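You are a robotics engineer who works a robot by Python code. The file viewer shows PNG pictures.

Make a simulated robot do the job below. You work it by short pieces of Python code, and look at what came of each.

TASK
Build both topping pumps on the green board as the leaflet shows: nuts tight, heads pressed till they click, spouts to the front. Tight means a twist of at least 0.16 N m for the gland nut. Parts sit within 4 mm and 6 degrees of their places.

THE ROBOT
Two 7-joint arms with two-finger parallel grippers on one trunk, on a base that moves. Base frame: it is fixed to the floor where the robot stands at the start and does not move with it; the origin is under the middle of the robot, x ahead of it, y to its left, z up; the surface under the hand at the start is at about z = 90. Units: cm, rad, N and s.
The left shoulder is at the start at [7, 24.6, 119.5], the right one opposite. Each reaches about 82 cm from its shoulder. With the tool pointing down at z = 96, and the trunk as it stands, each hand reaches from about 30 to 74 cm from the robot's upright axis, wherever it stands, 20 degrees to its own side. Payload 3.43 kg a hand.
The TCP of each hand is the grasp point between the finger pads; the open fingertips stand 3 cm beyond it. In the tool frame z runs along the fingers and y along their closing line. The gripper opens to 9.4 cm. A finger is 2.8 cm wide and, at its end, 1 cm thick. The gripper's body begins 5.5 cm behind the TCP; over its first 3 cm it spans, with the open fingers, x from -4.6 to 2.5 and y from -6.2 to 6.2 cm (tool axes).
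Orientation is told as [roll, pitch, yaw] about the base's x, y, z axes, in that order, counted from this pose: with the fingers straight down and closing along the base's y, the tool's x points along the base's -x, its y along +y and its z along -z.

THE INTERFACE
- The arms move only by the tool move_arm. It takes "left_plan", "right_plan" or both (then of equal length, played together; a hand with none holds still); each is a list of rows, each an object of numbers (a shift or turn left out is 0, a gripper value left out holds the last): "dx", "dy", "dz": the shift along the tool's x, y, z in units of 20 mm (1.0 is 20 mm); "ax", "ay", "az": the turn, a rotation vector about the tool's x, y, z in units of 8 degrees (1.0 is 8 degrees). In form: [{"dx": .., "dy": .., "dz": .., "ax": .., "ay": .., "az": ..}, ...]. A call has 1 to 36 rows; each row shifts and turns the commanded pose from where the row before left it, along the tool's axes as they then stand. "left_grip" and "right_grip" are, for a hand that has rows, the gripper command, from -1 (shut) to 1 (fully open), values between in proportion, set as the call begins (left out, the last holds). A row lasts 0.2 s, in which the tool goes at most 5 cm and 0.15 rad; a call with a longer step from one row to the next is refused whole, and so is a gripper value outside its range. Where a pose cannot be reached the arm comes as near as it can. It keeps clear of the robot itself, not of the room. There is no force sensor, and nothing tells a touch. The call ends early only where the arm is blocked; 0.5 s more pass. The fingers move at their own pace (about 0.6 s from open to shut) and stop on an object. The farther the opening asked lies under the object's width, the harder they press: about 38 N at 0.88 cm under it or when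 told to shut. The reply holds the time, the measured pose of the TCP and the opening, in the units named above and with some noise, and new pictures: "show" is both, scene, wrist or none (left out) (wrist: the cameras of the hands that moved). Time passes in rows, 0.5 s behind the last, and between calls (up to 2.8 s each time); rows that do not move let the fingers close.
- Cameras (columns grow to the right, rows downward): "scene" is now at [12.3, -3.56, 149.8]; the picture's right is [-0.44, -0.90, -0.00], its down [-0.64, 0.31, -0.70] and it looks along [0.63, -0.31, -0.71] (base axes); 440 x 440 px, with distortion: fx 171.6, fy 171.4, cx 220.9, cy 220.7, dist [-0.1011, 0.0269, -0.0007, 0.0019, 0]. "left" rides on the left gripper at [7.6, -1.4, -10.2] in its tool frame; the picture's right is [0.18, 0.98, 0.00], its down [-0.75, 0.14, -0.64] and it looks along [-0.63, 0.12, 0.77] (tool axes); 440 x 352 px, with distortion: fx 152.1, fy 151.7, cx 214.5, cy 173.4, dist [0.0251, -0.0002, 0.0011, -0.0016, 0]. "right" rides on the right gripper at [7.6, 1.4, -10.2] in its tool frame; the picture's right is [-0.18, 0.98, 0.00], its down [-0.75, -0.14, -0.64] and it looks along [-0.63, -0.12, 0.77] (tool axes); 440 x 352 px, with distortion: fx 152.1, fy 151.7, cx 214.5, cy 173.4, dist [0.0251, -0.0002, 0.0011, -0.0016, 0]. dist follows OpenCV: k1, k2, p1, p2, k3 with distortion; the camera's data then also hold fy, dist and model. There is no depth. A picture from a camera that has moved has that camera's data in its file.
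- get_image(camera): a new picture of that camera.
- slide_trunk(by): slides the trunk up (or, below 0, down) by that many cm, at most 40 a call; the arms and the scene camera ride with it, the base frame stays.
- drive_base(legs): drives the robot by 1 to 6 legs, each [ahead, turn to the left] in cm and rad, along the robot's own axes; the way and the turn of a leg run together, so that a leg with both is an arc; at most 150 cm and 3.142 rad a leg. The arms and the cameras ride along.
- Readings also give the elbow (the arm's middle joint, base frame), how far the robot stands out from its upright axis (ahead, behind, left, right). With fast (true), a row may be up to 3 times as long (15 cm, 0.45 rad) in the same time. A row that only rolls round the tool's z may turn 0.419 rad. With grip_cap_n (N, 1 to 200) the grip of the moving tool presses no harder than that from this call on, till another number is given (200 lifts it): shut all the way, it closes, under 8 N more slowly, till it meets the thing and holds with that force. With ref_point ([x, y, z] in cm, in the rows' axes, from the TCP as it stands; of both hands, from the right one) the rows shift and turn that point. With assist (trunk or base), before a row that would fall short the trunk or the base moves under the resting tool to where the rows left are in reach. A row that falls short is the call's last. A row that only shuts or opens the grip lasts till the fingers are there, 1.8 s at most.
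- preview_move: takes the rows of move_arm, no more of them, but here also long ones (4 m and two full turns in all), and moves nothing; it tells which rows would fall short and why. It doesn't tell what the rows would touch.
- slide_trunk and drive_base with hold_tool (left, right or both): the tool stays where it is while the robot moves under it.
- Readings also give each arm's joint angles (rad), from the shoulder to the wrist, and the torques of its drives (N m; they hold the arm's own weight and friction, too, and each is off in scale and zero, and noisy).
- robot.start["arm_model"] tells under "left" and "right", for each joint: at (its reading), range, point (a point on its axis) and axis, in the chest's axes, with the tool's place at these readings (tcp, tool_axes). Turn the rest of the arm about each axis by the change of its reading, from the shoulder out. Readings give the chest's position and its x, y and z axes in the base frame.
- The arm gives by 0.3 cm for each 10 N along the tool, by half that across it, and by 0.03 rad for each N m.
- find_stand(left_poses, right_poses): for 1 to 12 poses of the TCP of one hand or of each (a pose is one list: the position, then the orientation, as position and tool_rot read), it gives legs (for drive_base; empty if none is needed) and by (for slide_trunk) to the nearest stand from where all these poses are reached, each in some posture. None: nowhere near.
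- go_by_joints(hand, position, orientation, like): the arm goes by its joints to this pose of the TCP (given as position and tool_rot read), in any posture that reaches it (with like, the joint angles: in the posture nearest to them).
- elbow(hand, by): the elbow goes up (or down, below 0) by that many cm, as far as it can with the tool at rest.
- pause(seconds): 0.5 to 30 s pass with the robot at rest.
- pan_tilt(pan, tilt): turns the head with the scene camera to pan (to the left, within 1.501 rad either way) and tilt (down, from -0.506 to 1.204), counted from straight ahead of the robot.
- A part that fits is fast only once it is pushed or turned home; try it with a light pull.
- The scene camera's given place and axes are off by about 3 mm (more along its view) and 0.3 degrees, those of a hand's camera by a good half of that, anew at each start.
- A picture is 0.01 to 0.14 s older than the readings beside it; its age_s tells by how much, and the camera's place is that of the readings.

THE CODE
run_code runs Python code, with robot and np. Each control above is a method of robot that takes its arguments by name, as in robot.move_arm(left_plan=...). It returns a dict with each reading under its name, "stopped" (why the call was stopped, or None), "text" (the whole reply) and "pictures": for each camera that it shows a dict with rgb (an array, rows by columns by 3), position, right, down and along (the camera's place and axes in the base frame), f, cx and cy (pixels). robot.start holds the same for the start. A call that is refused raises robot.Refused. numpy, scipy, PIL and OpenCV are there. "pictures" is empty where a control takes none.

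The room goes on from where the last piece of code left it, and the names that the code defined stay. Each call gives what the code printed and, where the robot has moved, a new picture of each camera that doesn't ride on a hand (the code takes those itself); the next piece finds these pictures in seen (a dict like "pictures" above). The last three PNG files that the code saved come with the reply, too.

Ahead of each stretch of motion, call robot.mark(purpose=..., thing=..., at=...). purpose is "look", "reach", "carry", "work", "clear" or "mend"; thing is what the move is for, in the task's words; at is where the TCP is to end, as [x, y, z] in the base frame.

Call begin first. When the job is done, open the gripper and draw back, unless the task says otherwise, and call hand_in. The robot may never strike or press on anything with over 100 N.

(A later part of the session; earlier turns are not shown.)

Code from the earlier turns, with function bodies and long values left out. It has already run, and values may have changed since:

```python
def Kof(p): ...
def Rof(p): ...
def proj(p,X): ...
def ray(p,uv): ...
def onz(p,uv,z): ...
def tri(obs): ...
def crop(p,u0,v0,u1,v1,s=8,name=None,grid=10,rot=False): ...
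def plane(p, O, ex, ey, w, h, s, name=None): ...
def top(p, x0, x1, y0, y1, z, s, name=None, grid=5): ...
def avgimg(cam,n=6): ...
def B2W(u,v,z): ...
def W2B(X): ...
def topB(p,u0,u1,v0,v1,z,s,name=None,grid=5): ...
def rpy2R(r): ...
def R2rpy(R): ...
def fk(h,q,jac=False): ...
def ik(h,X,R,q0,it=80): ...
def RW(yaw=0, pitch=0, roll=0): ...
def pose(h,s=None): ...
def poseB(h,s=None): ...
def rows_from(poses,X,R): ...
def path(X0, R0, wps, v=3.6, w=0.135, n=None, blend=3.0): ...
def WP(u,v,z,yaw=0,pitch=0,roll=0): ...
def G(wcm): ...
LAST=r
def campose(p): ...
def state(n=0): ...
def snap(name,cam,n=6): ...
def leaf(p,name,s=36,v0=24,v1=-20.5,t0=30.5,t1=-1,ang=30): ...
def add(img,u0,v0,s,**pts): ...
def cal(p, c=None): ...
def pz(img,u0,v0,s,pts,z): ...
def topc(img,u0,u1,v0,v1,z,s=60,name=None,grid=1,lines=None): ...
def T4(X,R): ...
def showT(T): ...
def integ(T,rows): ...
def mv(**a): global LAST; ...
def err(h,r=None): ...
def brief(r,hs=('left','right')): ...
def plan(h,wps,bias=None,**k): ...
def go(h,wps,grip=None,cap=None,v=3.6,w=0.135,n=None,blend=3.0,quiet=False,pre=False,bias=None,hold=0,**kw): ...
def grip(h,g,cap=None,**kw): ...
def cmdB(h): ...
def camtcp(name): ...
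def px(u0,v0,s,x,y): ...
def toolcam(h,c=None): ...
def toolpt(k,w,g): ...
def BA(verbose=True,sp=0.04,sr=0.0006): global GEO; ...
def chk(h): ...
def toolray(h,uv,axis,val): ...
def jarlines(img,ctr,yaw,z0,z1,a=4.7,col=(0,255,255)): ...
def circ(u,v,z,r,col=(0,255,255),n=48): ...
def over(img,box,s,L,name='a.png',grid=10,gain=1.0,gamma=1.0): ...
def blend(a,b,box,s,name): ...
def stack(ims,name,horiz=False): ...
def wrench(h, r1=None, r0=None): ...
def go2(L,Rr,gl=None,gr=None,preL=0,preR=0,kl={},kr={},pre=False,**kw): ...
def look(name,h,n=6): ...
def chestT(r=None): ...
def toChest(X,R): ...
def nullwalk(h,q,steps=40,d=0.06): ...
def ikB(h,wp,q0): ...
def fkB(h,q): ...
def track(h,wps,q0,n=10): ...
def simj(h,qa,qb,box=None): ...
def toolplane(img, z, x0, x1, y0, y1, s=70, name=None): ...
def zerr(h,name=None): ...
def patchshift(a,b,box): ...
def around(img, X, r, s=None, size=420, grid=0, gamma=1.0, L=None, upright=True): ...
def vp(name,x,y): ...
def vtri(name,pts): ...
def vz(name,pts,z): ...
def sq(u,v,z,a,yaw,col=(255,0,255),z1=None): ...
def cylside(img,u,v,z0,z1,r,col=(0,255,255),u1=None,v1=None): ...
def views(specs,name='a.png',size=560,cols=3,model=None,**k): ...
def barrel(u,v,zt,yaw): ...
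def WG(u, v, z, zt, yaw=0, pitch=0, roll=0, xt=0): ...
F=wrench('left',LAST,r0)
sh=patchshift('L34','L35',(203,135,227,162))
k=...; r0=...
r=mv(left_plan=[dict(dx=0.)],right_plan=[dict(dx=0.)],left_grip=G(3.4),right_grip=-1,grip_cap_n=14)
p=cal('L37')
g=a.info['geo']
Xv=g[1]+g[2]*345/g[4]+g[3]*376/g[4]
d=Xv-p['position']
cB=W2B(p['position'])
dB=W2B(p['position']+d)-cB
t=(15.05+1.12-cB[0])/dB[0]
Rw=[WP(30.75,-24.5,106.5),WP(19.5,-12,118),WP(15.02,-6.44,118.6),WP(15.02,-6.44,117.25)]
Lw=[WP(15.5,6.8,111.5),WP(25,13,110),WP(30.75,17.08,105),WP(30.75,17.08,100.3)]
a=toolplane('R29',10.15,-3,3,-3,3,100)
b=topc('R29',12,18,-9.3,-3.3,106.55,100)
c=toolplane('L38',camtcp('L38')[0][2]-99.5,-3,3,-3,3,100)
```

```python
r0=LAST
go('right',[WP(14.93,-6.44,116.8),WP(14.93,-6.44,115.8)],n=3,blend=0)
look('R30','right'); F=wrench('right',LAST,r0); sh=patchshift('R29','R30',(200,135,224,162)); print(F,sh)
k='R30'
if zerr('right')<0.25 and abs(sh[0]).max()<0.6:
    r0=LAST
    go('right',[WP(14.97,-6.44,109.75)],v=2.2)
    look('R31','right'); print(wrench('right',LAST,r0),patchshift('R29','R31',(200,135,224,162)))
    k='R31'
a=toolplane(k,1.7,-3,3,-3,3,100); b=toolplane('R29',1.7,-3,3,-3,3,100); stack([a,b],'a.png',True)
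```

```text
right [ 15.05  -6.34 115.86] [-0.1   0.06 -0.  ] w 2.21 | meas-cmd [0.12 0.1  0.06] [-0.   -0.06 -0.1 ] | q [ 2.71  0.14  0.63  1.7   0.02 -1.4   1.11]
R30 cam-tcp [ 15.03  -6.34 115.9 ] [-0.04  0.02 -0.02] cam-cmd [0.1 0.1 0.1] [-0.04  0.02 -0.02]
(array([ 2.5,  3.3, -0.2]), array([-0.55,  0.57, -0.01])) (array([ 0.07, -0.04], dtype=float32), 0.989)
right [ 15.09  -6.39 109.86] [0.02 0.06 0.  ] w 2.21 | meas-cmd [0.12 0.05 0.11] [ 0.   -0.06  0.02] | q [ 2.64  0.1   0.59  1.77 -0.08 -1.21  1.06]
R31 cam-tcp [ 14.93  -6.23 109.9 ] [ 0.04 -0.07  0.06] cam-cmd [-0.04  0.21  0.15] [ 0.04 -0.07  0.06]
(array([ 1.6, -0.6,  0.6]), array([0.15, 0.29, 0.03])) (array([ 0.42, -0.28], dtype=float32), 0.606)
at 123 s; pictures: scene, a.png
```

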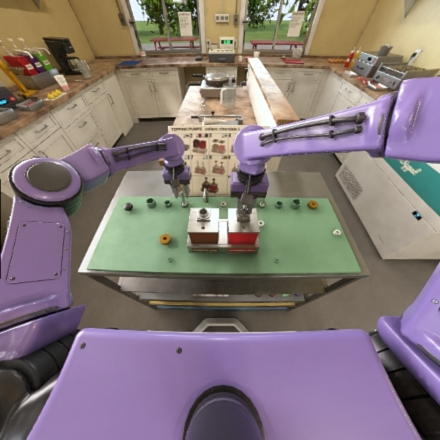

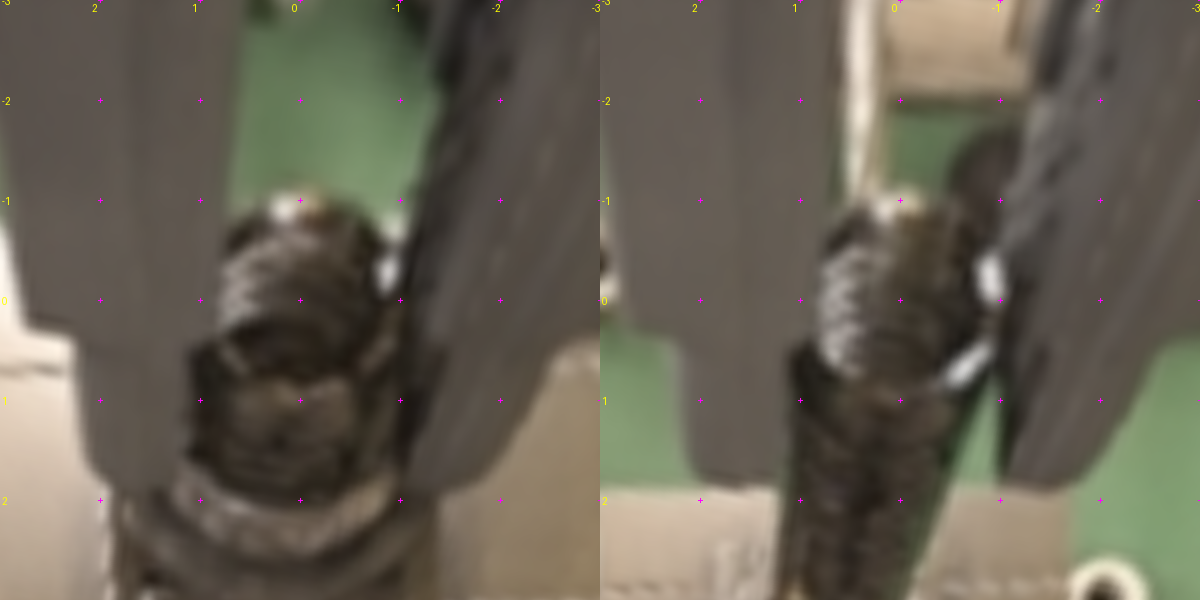

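```python
robot.mark(purpose="clear",thing="right spring (left hand grips the left plunger)",at=B2W(14.97,-6.44,109.75).tolist())
r=mv(left_plan=[dict(dx=0.)],right_plan=[dict(dx=0.)],left_grip=-1,right_grip=G(3.4),grip_cap_n=20); brief(r)
look('L39','left'); look('R32','right')
around('R32',(14.95,-6.3,105.5),3,size=600,gamma=.6).save('b.png')
robot.mark(purpose="carry",thing="left plunger (right hand goes to the right plunger)",at=B2W(14.93,6.45,111.8).tolist())
Lw=[WP(30.75,17.08,105),WP(20.5,10.5,117),WP(14.93,6.45,117.5),WP(14.93,6.45,116.3)]
Rw=[WP(15.5,-6.8,111.5),WP(25,-13,110),WP(30.8,-16.93,105),WP(30.8,-16.93,100.15)]
go2(Lw,Rw,kl=dict(v=3.0,blend=2),kr=dict(v=3,blend=2))
look('L40','left'); look('R33','right')
a=toolplane('L40',7.74,-3,3,-3,3,100); b=topc('L40',12,18,3.5,9.5,106.48,100); c=toolplane('R33',camtcp('R33')[0][2]-99.5,-3,3,-3,3,100); stack([a,b,c],'a.png',True)
```

```text
left [ 30.66  17.19 100.23] [ 0.02 -0.06 -0.  ] w 1.1 | meas-cmd [-0.09  0.11 -0.07] [-0.    0.06  0.02] | q [ 1.96  0.31  0.83  1.13 -0.51 -1.47  0.98]
right [ 15.    -6.42 109.73] [0.02 0.06 0.  ] w 3.43 | meas-cmd [ 0.03  0.02 -0.02] [ 0.   -0.06  0.02] | q [ 2.64  0.1   0.59  1.78 -0.08 -1.21  1.06]
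L39 cam-tcp [ 30.75  17.22 100.23] [-0.02 -0.1   0.04] cam-cmd [ 0.    0.14 -0.07] [-0.02 -0.1   0.04]
R32 cam-tcp [ 14.98  -6.44 109.69] [ 0.02 -0.15  0.06] cam-cmd [ 0.01  0.   -0.06] [ 0.02 -0.15  0.06]
left [ 14.84   6.54 116.14] [ 0.02 -0.06 -0.  ] w 1.09 | meas-cmd [-0.09  0.09 -0.16] [-0.    0.06  0.02] | q [ 2.48  0.33  0.94  1.67 -0.25 -1.6   1.42]
right [ 31.09 -16.74 100.22] [ 0.02 -0.06 -0.  ] w 3.43 | meas-cmd [0.29 0.19 0.07] [-0.    0.06  0.02] | q [ 2.12  0.15  0.44  1.15 -0.15 -1.29  0.74]
L40 cam-tcp [ 14.9    6.44 116.19] [-0.01 -0.16 -0.08] cam-cmd [-0.03 -0.01 -0.11] [-0.01 -0.16 -0.08]
R33 cam-tcp [ 30.84 -16.8  100.23] [-0.   -0.14 -0.04] cam-cmd [0.04 0.13 0.08] [ 0.   -0.14 -0.04]
at 128 s; pictures: scene, b.png, a.png
```

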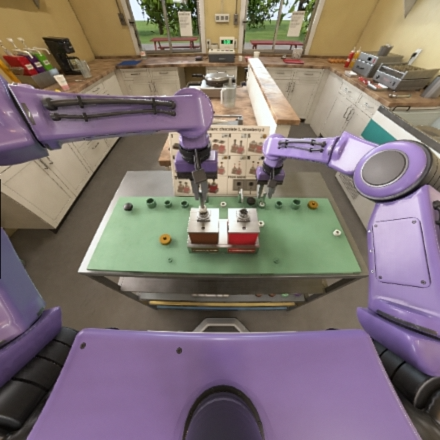

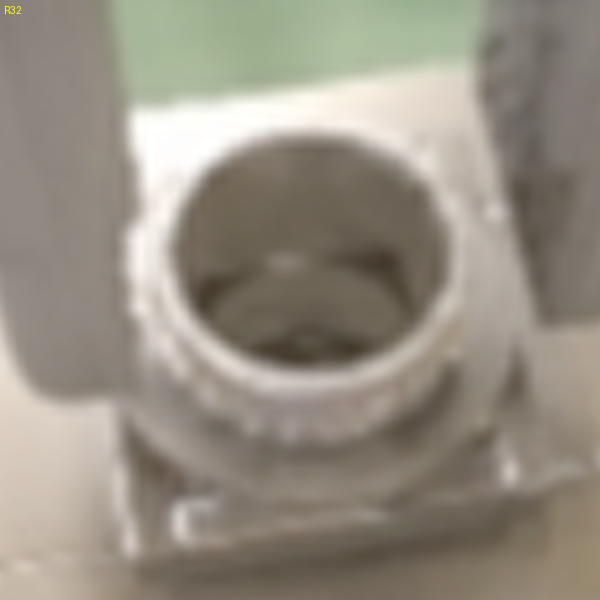

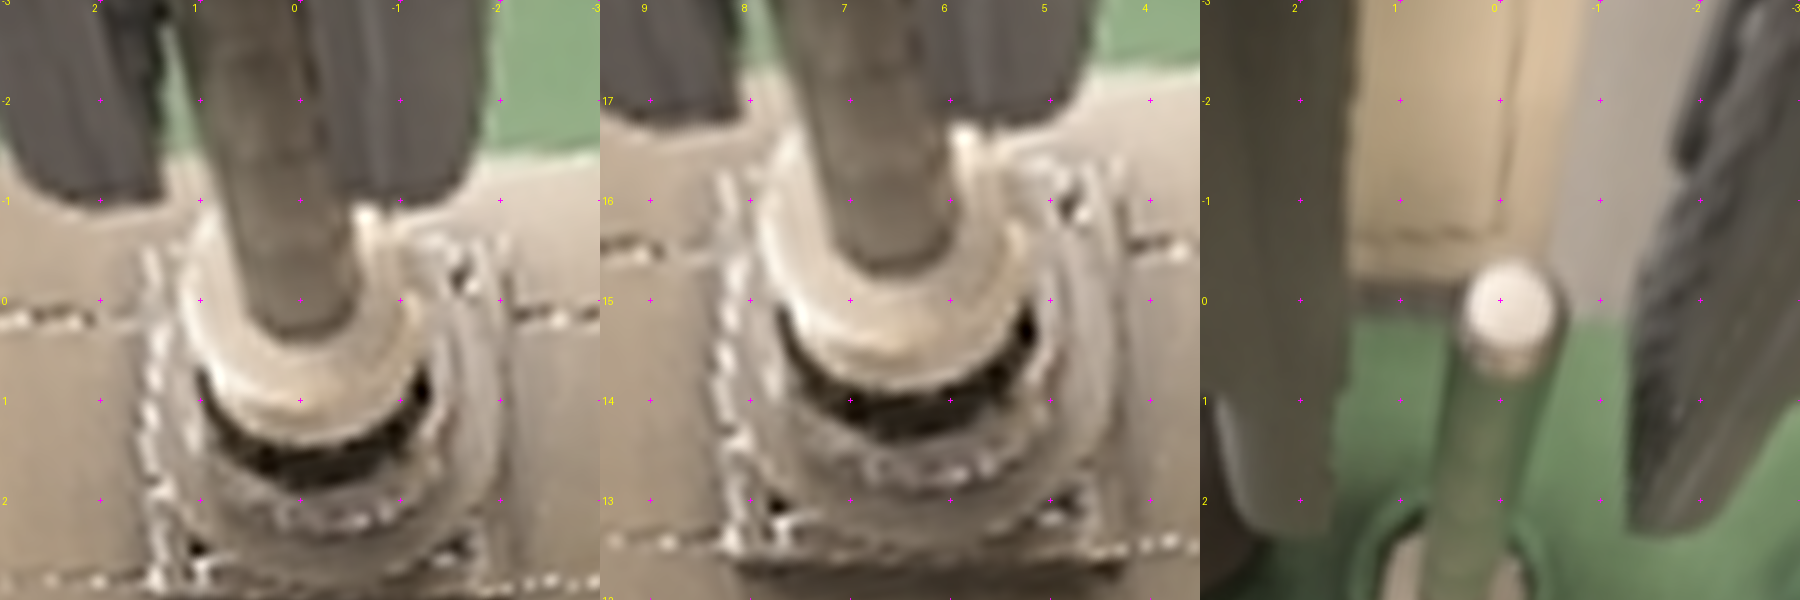

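```python
r0=LAST
go('left',[WP(14.82,6.44,115.8),WP(14.82,6.44,115.0)],n=3,blend=0)
look('L41','left'); F=wrench('left',LAST,r0); sh=patchshift('L40','L41',(207,150,223,168)); print(F,sh)
k='L41'
if zerr('left')<0.08 and abs(sh[0]).max()<0.6:
    r0=LAST
    go('left',[WP(14.87,6.43,111.8)],v=1.5)
    look('L42','left'); print(wrench('left',LAST,r0),patchshift('L40','L42',(207,150,223,168)))
    k='L42'
a=toolplane(k,0.73,-3,4,-3,3,100); b=toolplane('L40',0.73,-3,4,-3,3,100); c=toolplane('L41',7.74,-3,3,-3,3,100); stack([a,b,c],'a.png',True)
```

```text
left [ 14.9    6.5  114.95] [ 0.02 -0.06 -0.  ] w 1.09 | meas-cmd [ 0.08  0.06 -0.05] [-0.    0.06  0.02] | q [ 2.47  0.32  0.93  1.69 -0.28 -1.56  1.42]
L41 cam-tcp [ 14.85   6.53 115.01] [-0.04 -0.13  0.09] cam-cmd [0.03 0.09 0.01] [-0.04 -0.13  0.09]
(array([-0.2,  1.5,  1.3]), array([-0.23,  0.18,  0.  ])) (array([ 0.02, -0.02], dtype=float32), 1.0)
left [ 14.91   6.49 111.73] [ 0.07 -0.17  0.06] w 1.09 | meas-cmd [ 0.04  0.06 -0.07] [0.06 0.17 0.07] | q [ 2.42  0.33  0.92  1.73 -0.36 -1.48  1.41]
L42 cam-tcp [ 14.87   6.55 111.67] [ 0.06 -0.25 -0.09] cam-cmd [ 0.    0.12 -0.13] [ 0.06 -0.25 -0.09]
(array([ 3.6, -2. , -0.6]), array([ 0.35,  0.7 , -0.06])) (array([ 0.05, -0.05], dtype=float32), 0.997)
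at 130 s; pictures: scene, a.png
```

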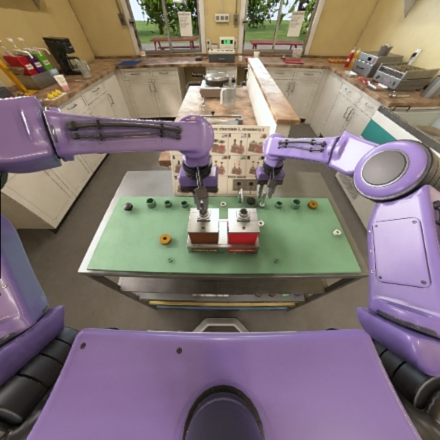

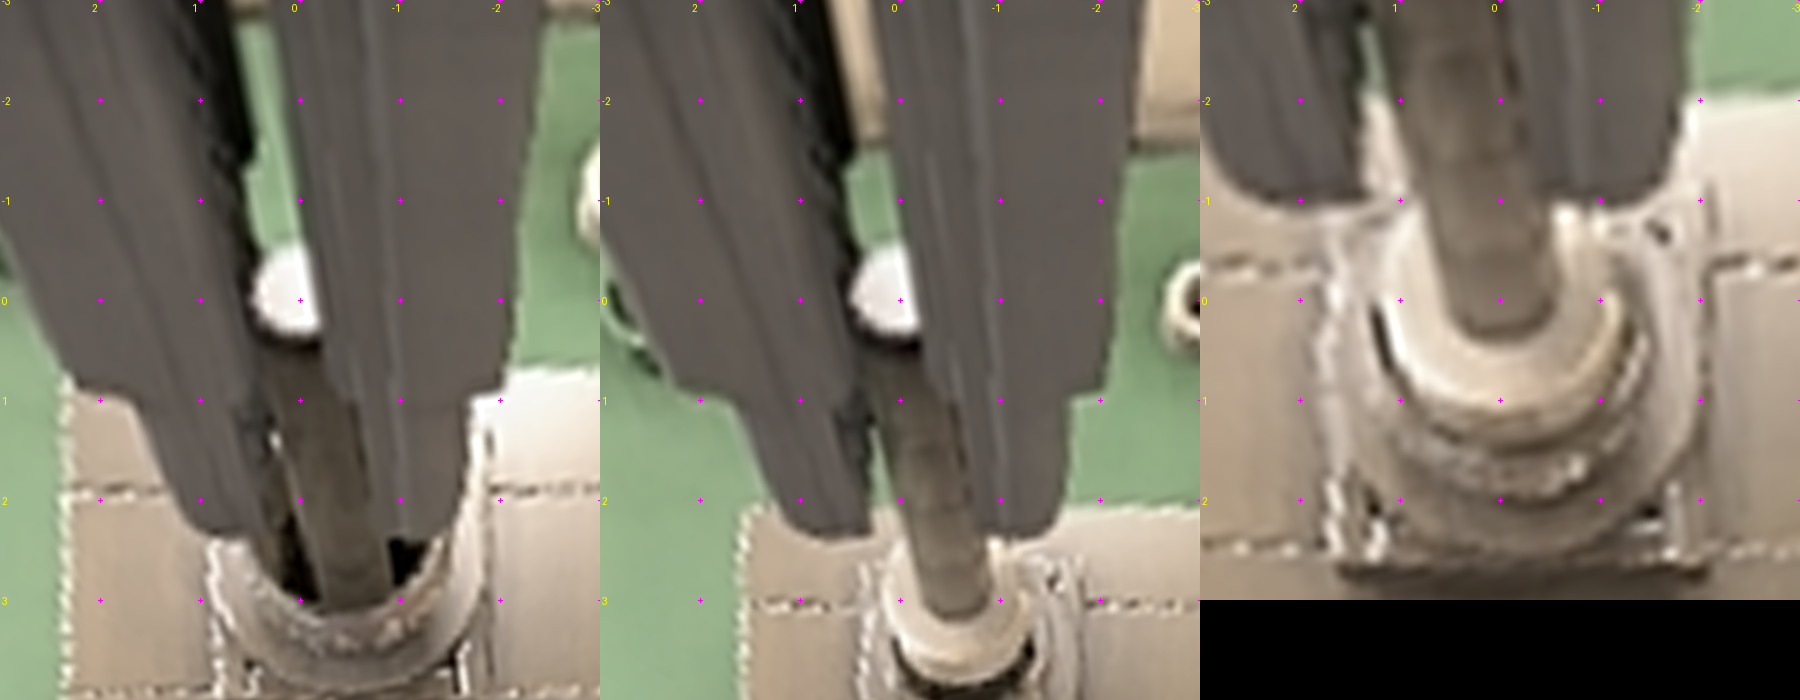

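```python
robot.mark(purpose="clear",thing="left plunger (right hand grips the right plunger)",at=B2W(14.87,6.43,111.8).tolist())
r=mv(left_plan=[dict(dx=0.)],right_plan=[dict(dx=0.)],left_grip=G(6.4),right_grip=-1,grip_cap_n=20); brief(r)
look('L43','left'); look('R34','right')
a=toolplane('L43',0.73,-3,4,-3,3,100); b=around('L43',(15,6.5,108.5),4,size=700); stack([a,b],'a.png',True)
views([(k,(12.8,22.03,92.2),3.2) for k in ['L27','L13','L4','L18']]+[(k,(31.1,-40.3,92.2),3.2) for k in ['R14','R11']],'b.png')
```

```text
left [ 14.91   6.48 111.71] [ 0.07 -0.06  0.06] w 6.39 | meas-cmd [ 0.04  0.05 -0.09] [0.06 0.06 0.07] | q [ 2.42  0.33  0.92  1.73 -0.36 -1.48  1.41]
right [ 31.08 -16.76 100.21] [ 0.02 -0.06 -0.  ] w 1.11 | meas-cmd [0.28 0.17 0.06] [-0.    0.06  0.02] | q [ 2.12  0.15  0.44  1.14 -0.15 -1.29  0.74]
L43 cam-tcp [ 14.88   6.54 111.66] [ 0.05 -0.24 -0.11] cam-cmd [ 0.01  0.11 -0.14] [ 0.05 -0.24 -0.11]
R34 cam-tcp [ 30.84 -16.81 100.22] [-0.01 -0.17 -0.04] cam-cmd [0.04 0.12 0.07] [-0.01 -0.17 -0.04]
at 131 s; pictures: scene, a.png, b.png
```

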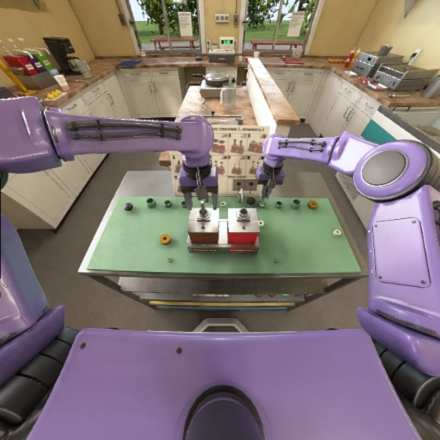

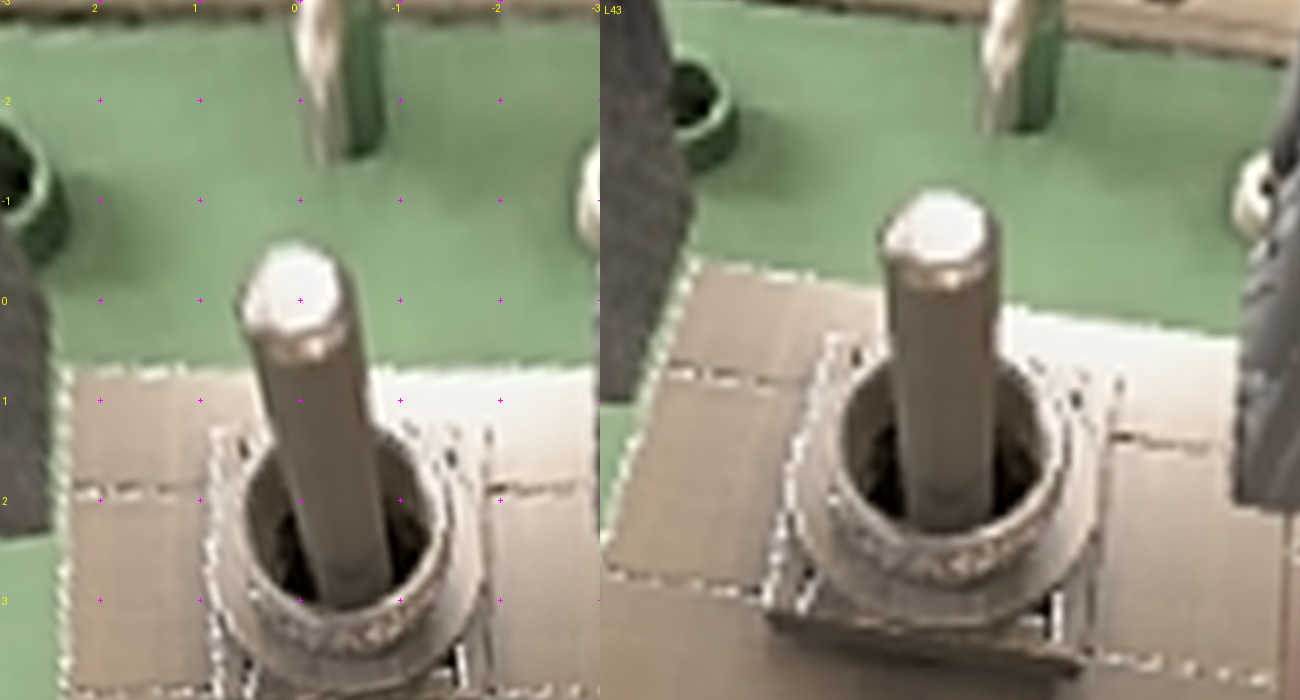

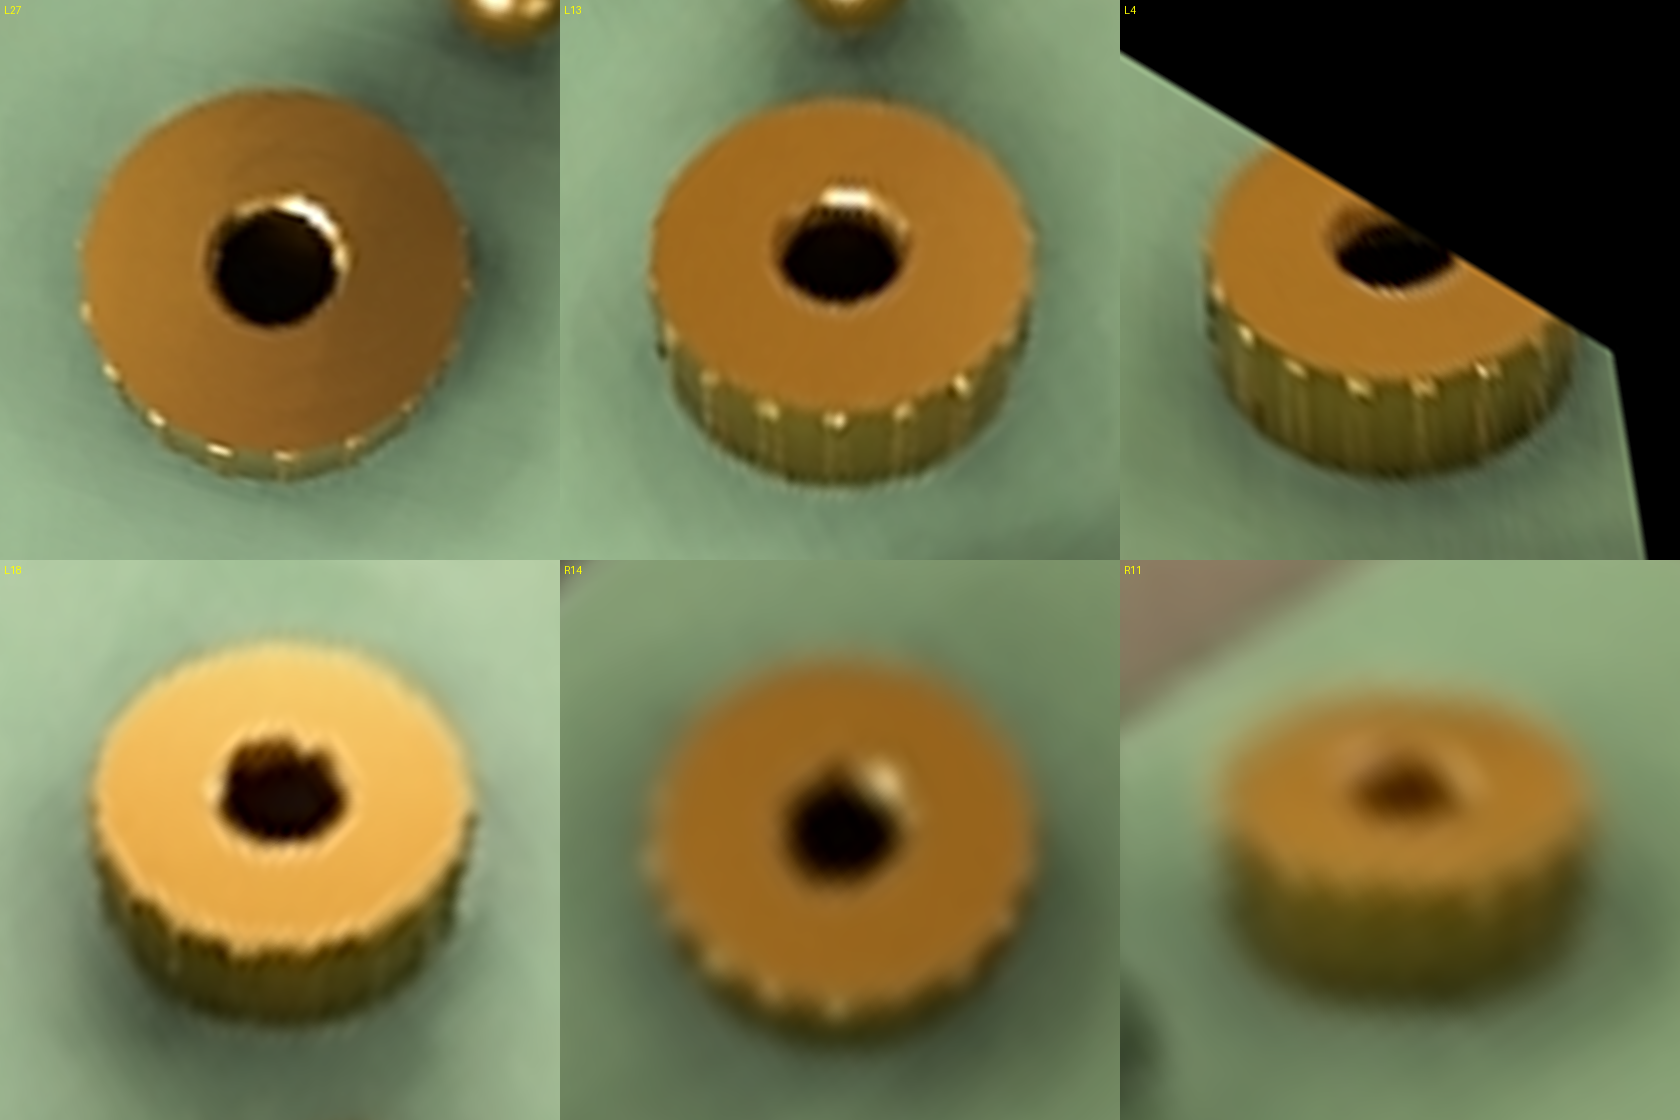

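```python
robot.mark(purpose="carry",thing="right plunger (left hand goes to the left gland nut)",at=B2W(15.0,-6.44,111.7).tolist())
Rw=[WP(30.8,-16.93,105),WP(20.5,-10.5,117),WP(15.0,-6.4,117.5),WP(15.0,-6.4,116.15)]
Lw=[WP(14.87,6.43,115.8),WP(13,21,114.5),WP(12.8,21.98,100),WP(12.8,21.98,94.6)]
go2(Lw,Rw,kl=dict(v=3.3,blend=1.5),kr=dict(v=3,blend=2))
look('L44','left'); look('R35','right')
a=toolplane('R35',7.72,-3,3,-3,3,100); b=topc('R35',12,18,-9.3,-3.3,106.55,100); c=toolplane('L44',camtcp('L44')[0][2]-92.9,-3,3,-3,3,100); stack([a,b,c],'a.png',True)
```

```text
left [12.8  22.09 94.55] [ 0.07 -0.17  0.06] w 6.39 | meas-cmd [ 0.    0.11 -0.05] [0.06 0.17 0.07] | q [ 2.22  0.76  0.64  2.03 -0.98 -1.18  1.28]
right [ 15.12  -6.29 116.29] [0.02 0.06 0.  ] w 1.1 | meas-cmd [0.12 0.11 0.14] [ 0.   -0.06  0.02] | q [ 2.72  0.13  0.63  1.69  0.04 -1.42  1.11]
L44 cam-tcp [12.83 22.13 94.59] [-0.04 -0.26 -0.02] cam-cmd [ 0.03  0.15 -0.01] [-0.04 -0.26 -0.02]
R35 cam-tcp [ 14.89  -6.31 116.27] [ 0.01 -0.05 -0.07] cam-cmd [-0.11  0.09  0.12] [ 0.01 -0.05 -0.07]
at 134 s; pictures: scene, a.png
```

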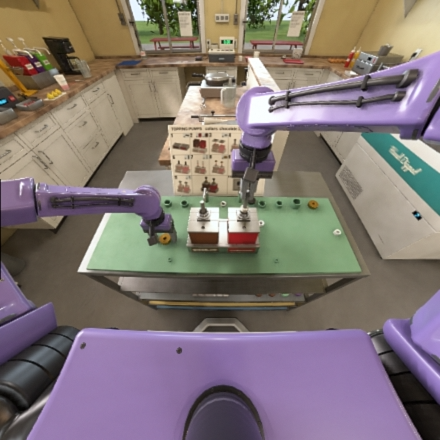

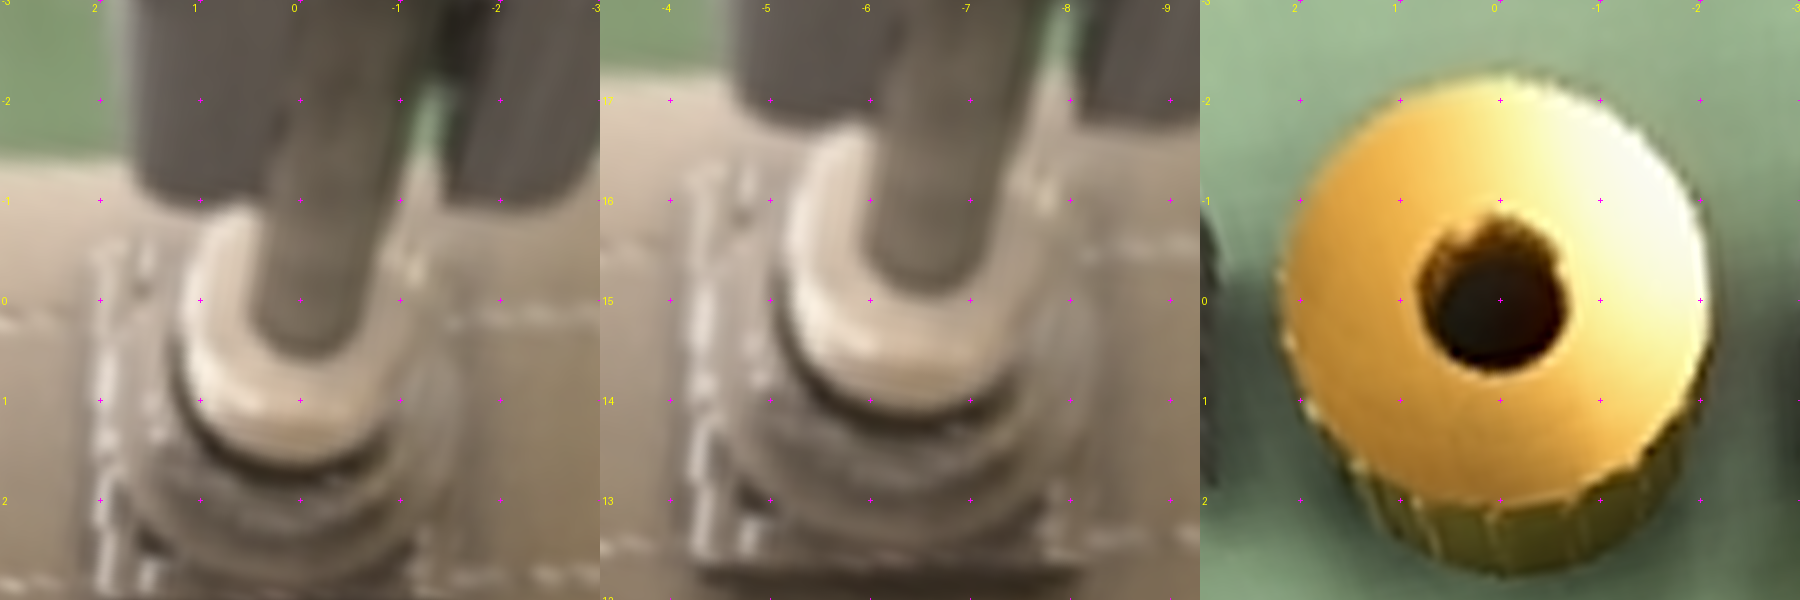

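```python
r0=LAST
go('right',[WP(15.09,-6.35,115.65),WP(15.09,-6.35,114.85)],n=3,blend=0)
look('R36','right'); F=wrench('right',LAST,r0); sh=patchshift('R35','R36',(203,148,219,168)); print(F,sh)
k='R36'
if zerr('right')<0.27 and abs(sh[0]).max()<0.6:
    r0=LAST
    go('right',[WP(15.05,-6.38,111.65)],v=1.5)
    look('R37','right'); print(wrench('right',LAST,r0),patchshift('R35','R37',(203,148,219,168)))
    k='R37'
a=toolplane(k,0.73,-3,4,-3,3,100); b=toolplane('R35',0.73,-3,4,-3,3,100); c=toolplane('R36',7.74,-3,3,-3,3,100); stack([a,b,c],'a.png',True)
```

```text
right [ 15.33  -6.26 114.93] [ 0.02 -0.06 -0.  ] w 1.1 | meas-cmd [0.24 0.09 0.08] [-0.    0.06  0.02] | q [ 2.7   0.13  0.62  1.7   0.02 -1.38  1.1 ]
R36 cam-tcp [ 15.06  -6.31 114.86] [ 0.01 -0.04 -0.06] cam-cmd [-0.03  0.04  0.01] [ 0.01 -0.04 -0.06]
(array([ 1.1, -0.9,  1.4]), array([ 0.19,  0.42, -0.01])) (array([-0.  ,  0.04], dtype=float32), 0.999)
right [ 15.23  -6.21 111.81] [ 0.02  0.06 -0.11] w 1.1 | meas-cmd [0.18 0.17 0.16] [-0.11 -0.06  0.02] | q [ 2.67  0.11  0.6   1.75 -0.04 -1.28  1.07]
R37 cam-tcp [ 14.94  -6.36 111.76] [ 0.07 -0.01 -0.11] cam-cmd [-0.11  0.02  0.11] [ 0.07 -0.01 -0.11]
(array([2.6, 1.6, 0.2]), array([-0.37,  0.4 , -0.01])) (array([-0.08,  0.12], dtype=float32), 0.983)
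at 137 s; pictures: scene, a.png
```

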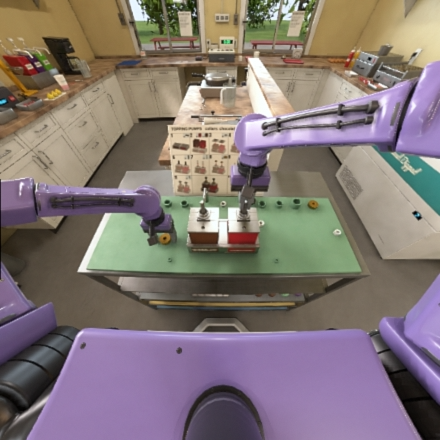

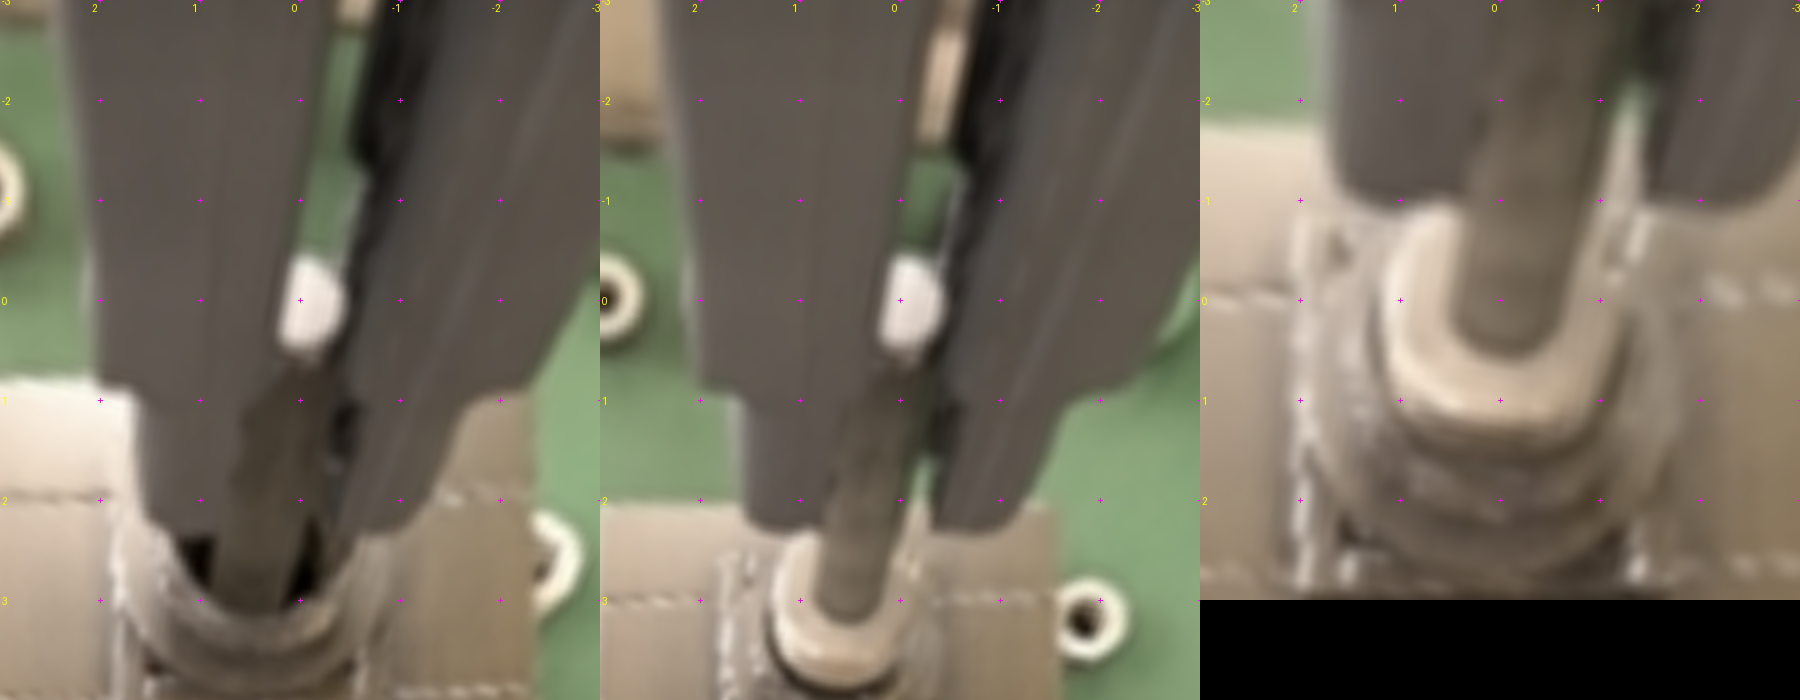

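```python
robot.mark(purpose="clear",thing="right plunger (left hand grips the left gland nut)",at=B2W(15.05,-6.38,111.65).tolist())
r=mv(left_plan=[dict(dx=0.)],right_plan=[dict(dx=0.)],left_grip=-1,right_grip=G(6.4),grip_cap_n=20); brief(r)
look('L45','left'); look('R38','right')
stack([topc('L43',12.5,17.5,4,9,106.48,90),topc('L43',12.5,17.5,4,9,110.93,90),topc('R38',12.5,17.5,-8.8,-3.8,106.55,90),topc('R38',12.5,17.5,-8.8,-3.8,111.02,90)],'b.png',True)
robot.mark(purpose="carry",thing="left gland nut (right hand goes to the right gland nut)",at=B2W(14.95,6.45,109.6).tolist())
Lw=[WP(12.8,22,100,10),WP(13.3,19,114,50),WP(14.95,6.45,117,85),WP(14.95,6.45,114.9,85)]
Rw=[WP(15.05,-6.38,115.8),WP(22,-22,114.5),WP(31.1,-40.4,101),WP(31.1,-40.4,94.5)]
go2(Lw,Rw,kl=dict(v=3.0,blend=2),kr=dict(v=3.6,blend=1.5))
look('L46','left'); look('R39','right')
a=toolplane('L46',1.69,-3,5,-3,3,90); b=topc('L46',11,19,2.5,10.5,104.83,90); c=toolplane('R39',camtcp('R39')[0][2]-92.9,-3,3,-3,3,90); stack([a,b,c],'a.png',True)
```

```text
left [12.8  22.1  94.57] [ 0.07 -0.17  0.06] w 4.11 | meas-cmd [-0.    0.12 -0.03] [0.06 0.17 0.07] | q [ 2.22  0.76  0.64  2.03 -0.98 -1.18  1.28]
right [ 15.24  -6.2  111.8 ] [ 0.02  0.06 -0.11] w 6.43 | meas-cmd [0.19 0.18 0.15] [-0.11 -0.06  0.02] | q [ 2.67  0.11  0.6   1.74 -0.04 -1.28  1.07]
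L45 cam-tcp [12.81 22.13 94.6 ] [-0.04 -0.27 -0.04] cam-cmd [0.01 0.15 0.  ] [-0.04 -0.27 -0.04]
R38 cam-tcp [ 14.95  -6.34 111.74] [ 0.07  0.01 -0.12] cam-cmd [-0.1   0.04  0.09] [ 0.07  0.01 -0.12]
left [ 15.03   6.58 114.74] [84.7  -0.29  0.03] w 4.09 | meas-cmd [ 0.08  0.13 -0.16] [ 0.03  0.29 -0.3 ] | q [ 2.66  0.14  0.68  1.68 -0.03 -1.4   2.62]
right [ 31.17 -40.2   94.53] [ 0.02  0.06 -0.11] w 6.43 | meas-cmd [0.07 0.2  0.03] [-0.11 -0.06  0.02] | q [ 1.97  0.54  0.38  0.97 -0.28 -1.29  0.34]
L46 cam-tcp [ 15.1    6.55 114.85] [84.72 -0.32 -0.03] cam-cmd [ 0.15  0.1  -0.05] [-0.28 -0.32 -0.03]
R39 cam-tcp [ 30.91 -40.36  94.59] [ 0.   -0.14 -0.16] cam-cmd [-0.19  0.04  0.09] [ 0.   -0.14 -0.16]
at 142 s; pictures: scene, b.png, a.png
```

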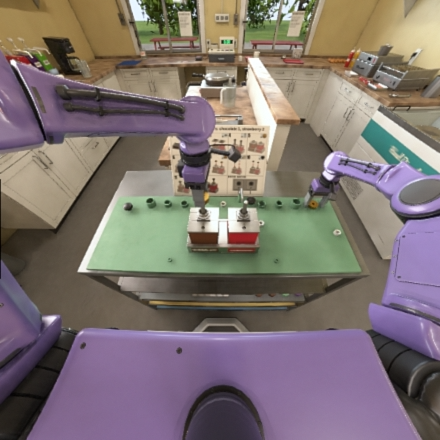

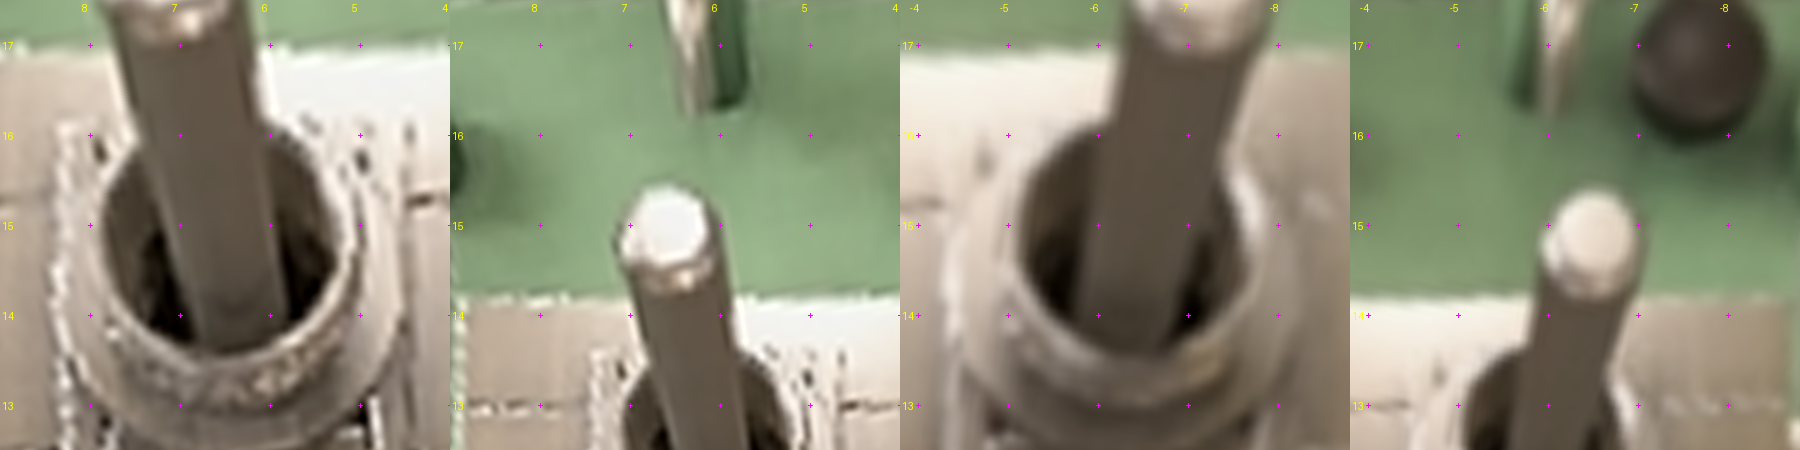

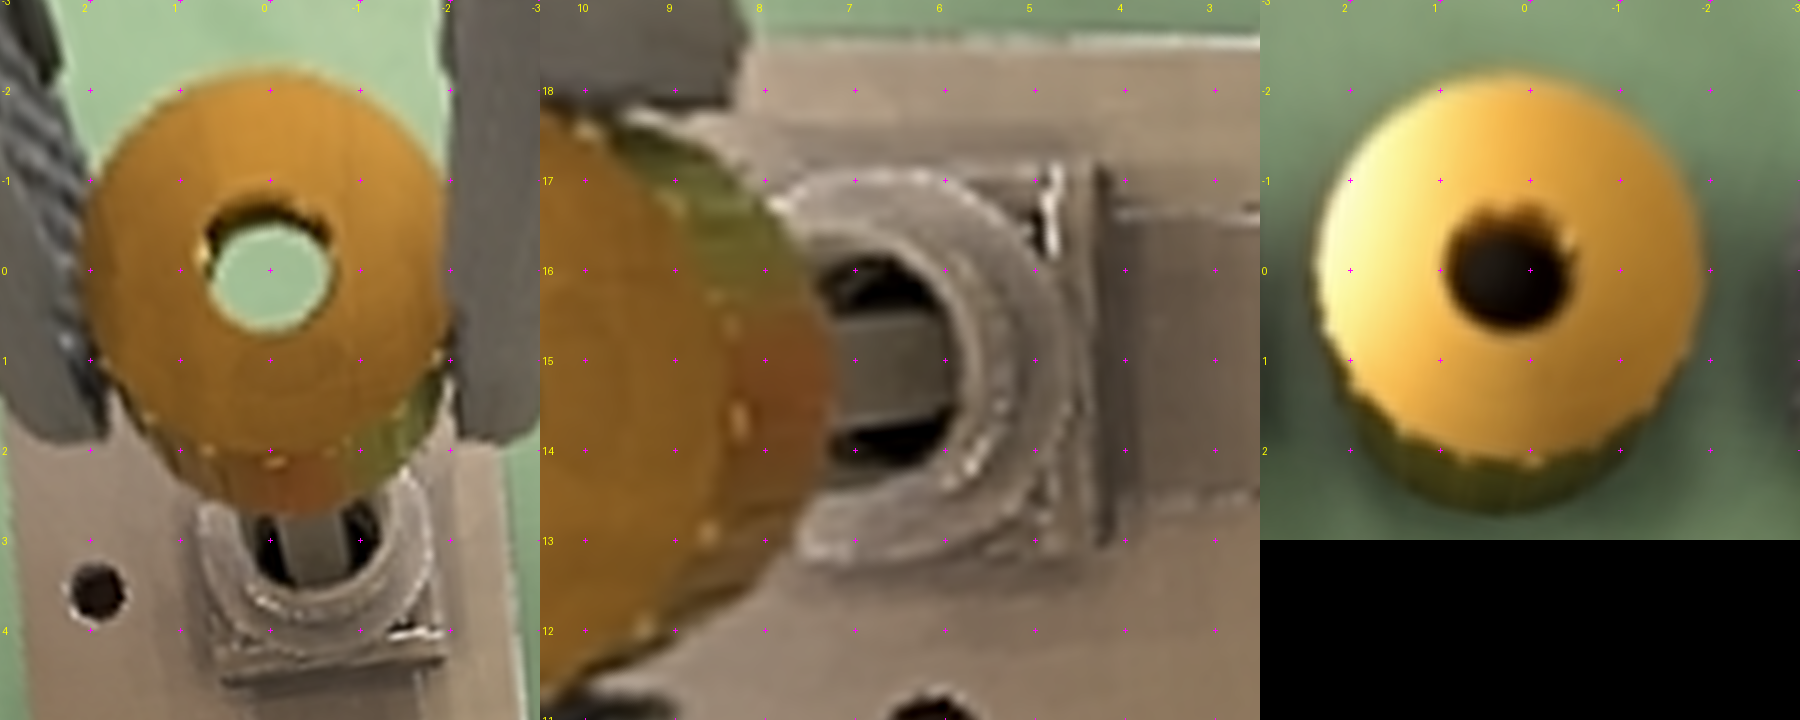

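```python
r0=LAST
go('left',[WP(14.92,6.38,114.0,85),WP(14.92,6.38,112.3,85)],n=4,blend=0)
look('L47','left'); print(wrench('left',LAST,r0),patchshift('L46','L47',(200,128,230,142)))
a=toolplane('L47',1.69,-3,5,-3,3,90); b=topc('L47',11,19,2.5,10.5,104.83,90); c=topc('L46',12,18,3.5,9.5,106.48,90); stack([a,b,c],'a.png',True)
```

```text
left [ 15.03   6.45 112.19] [84.59 -0.27  0.14] w 4.09 | meas-cmd [ 0.11  0.07 -0.11] [ 0.14  0.27 -0.41] | q [ 2.63  0.12  0.66  1.72 -0.07 -1.32  2.6 ]
L47 cam-tcp [ 15.02   6.48 112.11] [84.56 -0.47  0.03] cam-cmd [ 0.1   0.1  -0.19] [-0.44 -0.47  0.03]
(array([ 3.1, -3.2,  0.1]), array([0.61, 0.67, 0.03])) None
at 143 s; pictures: scene, a.png
```

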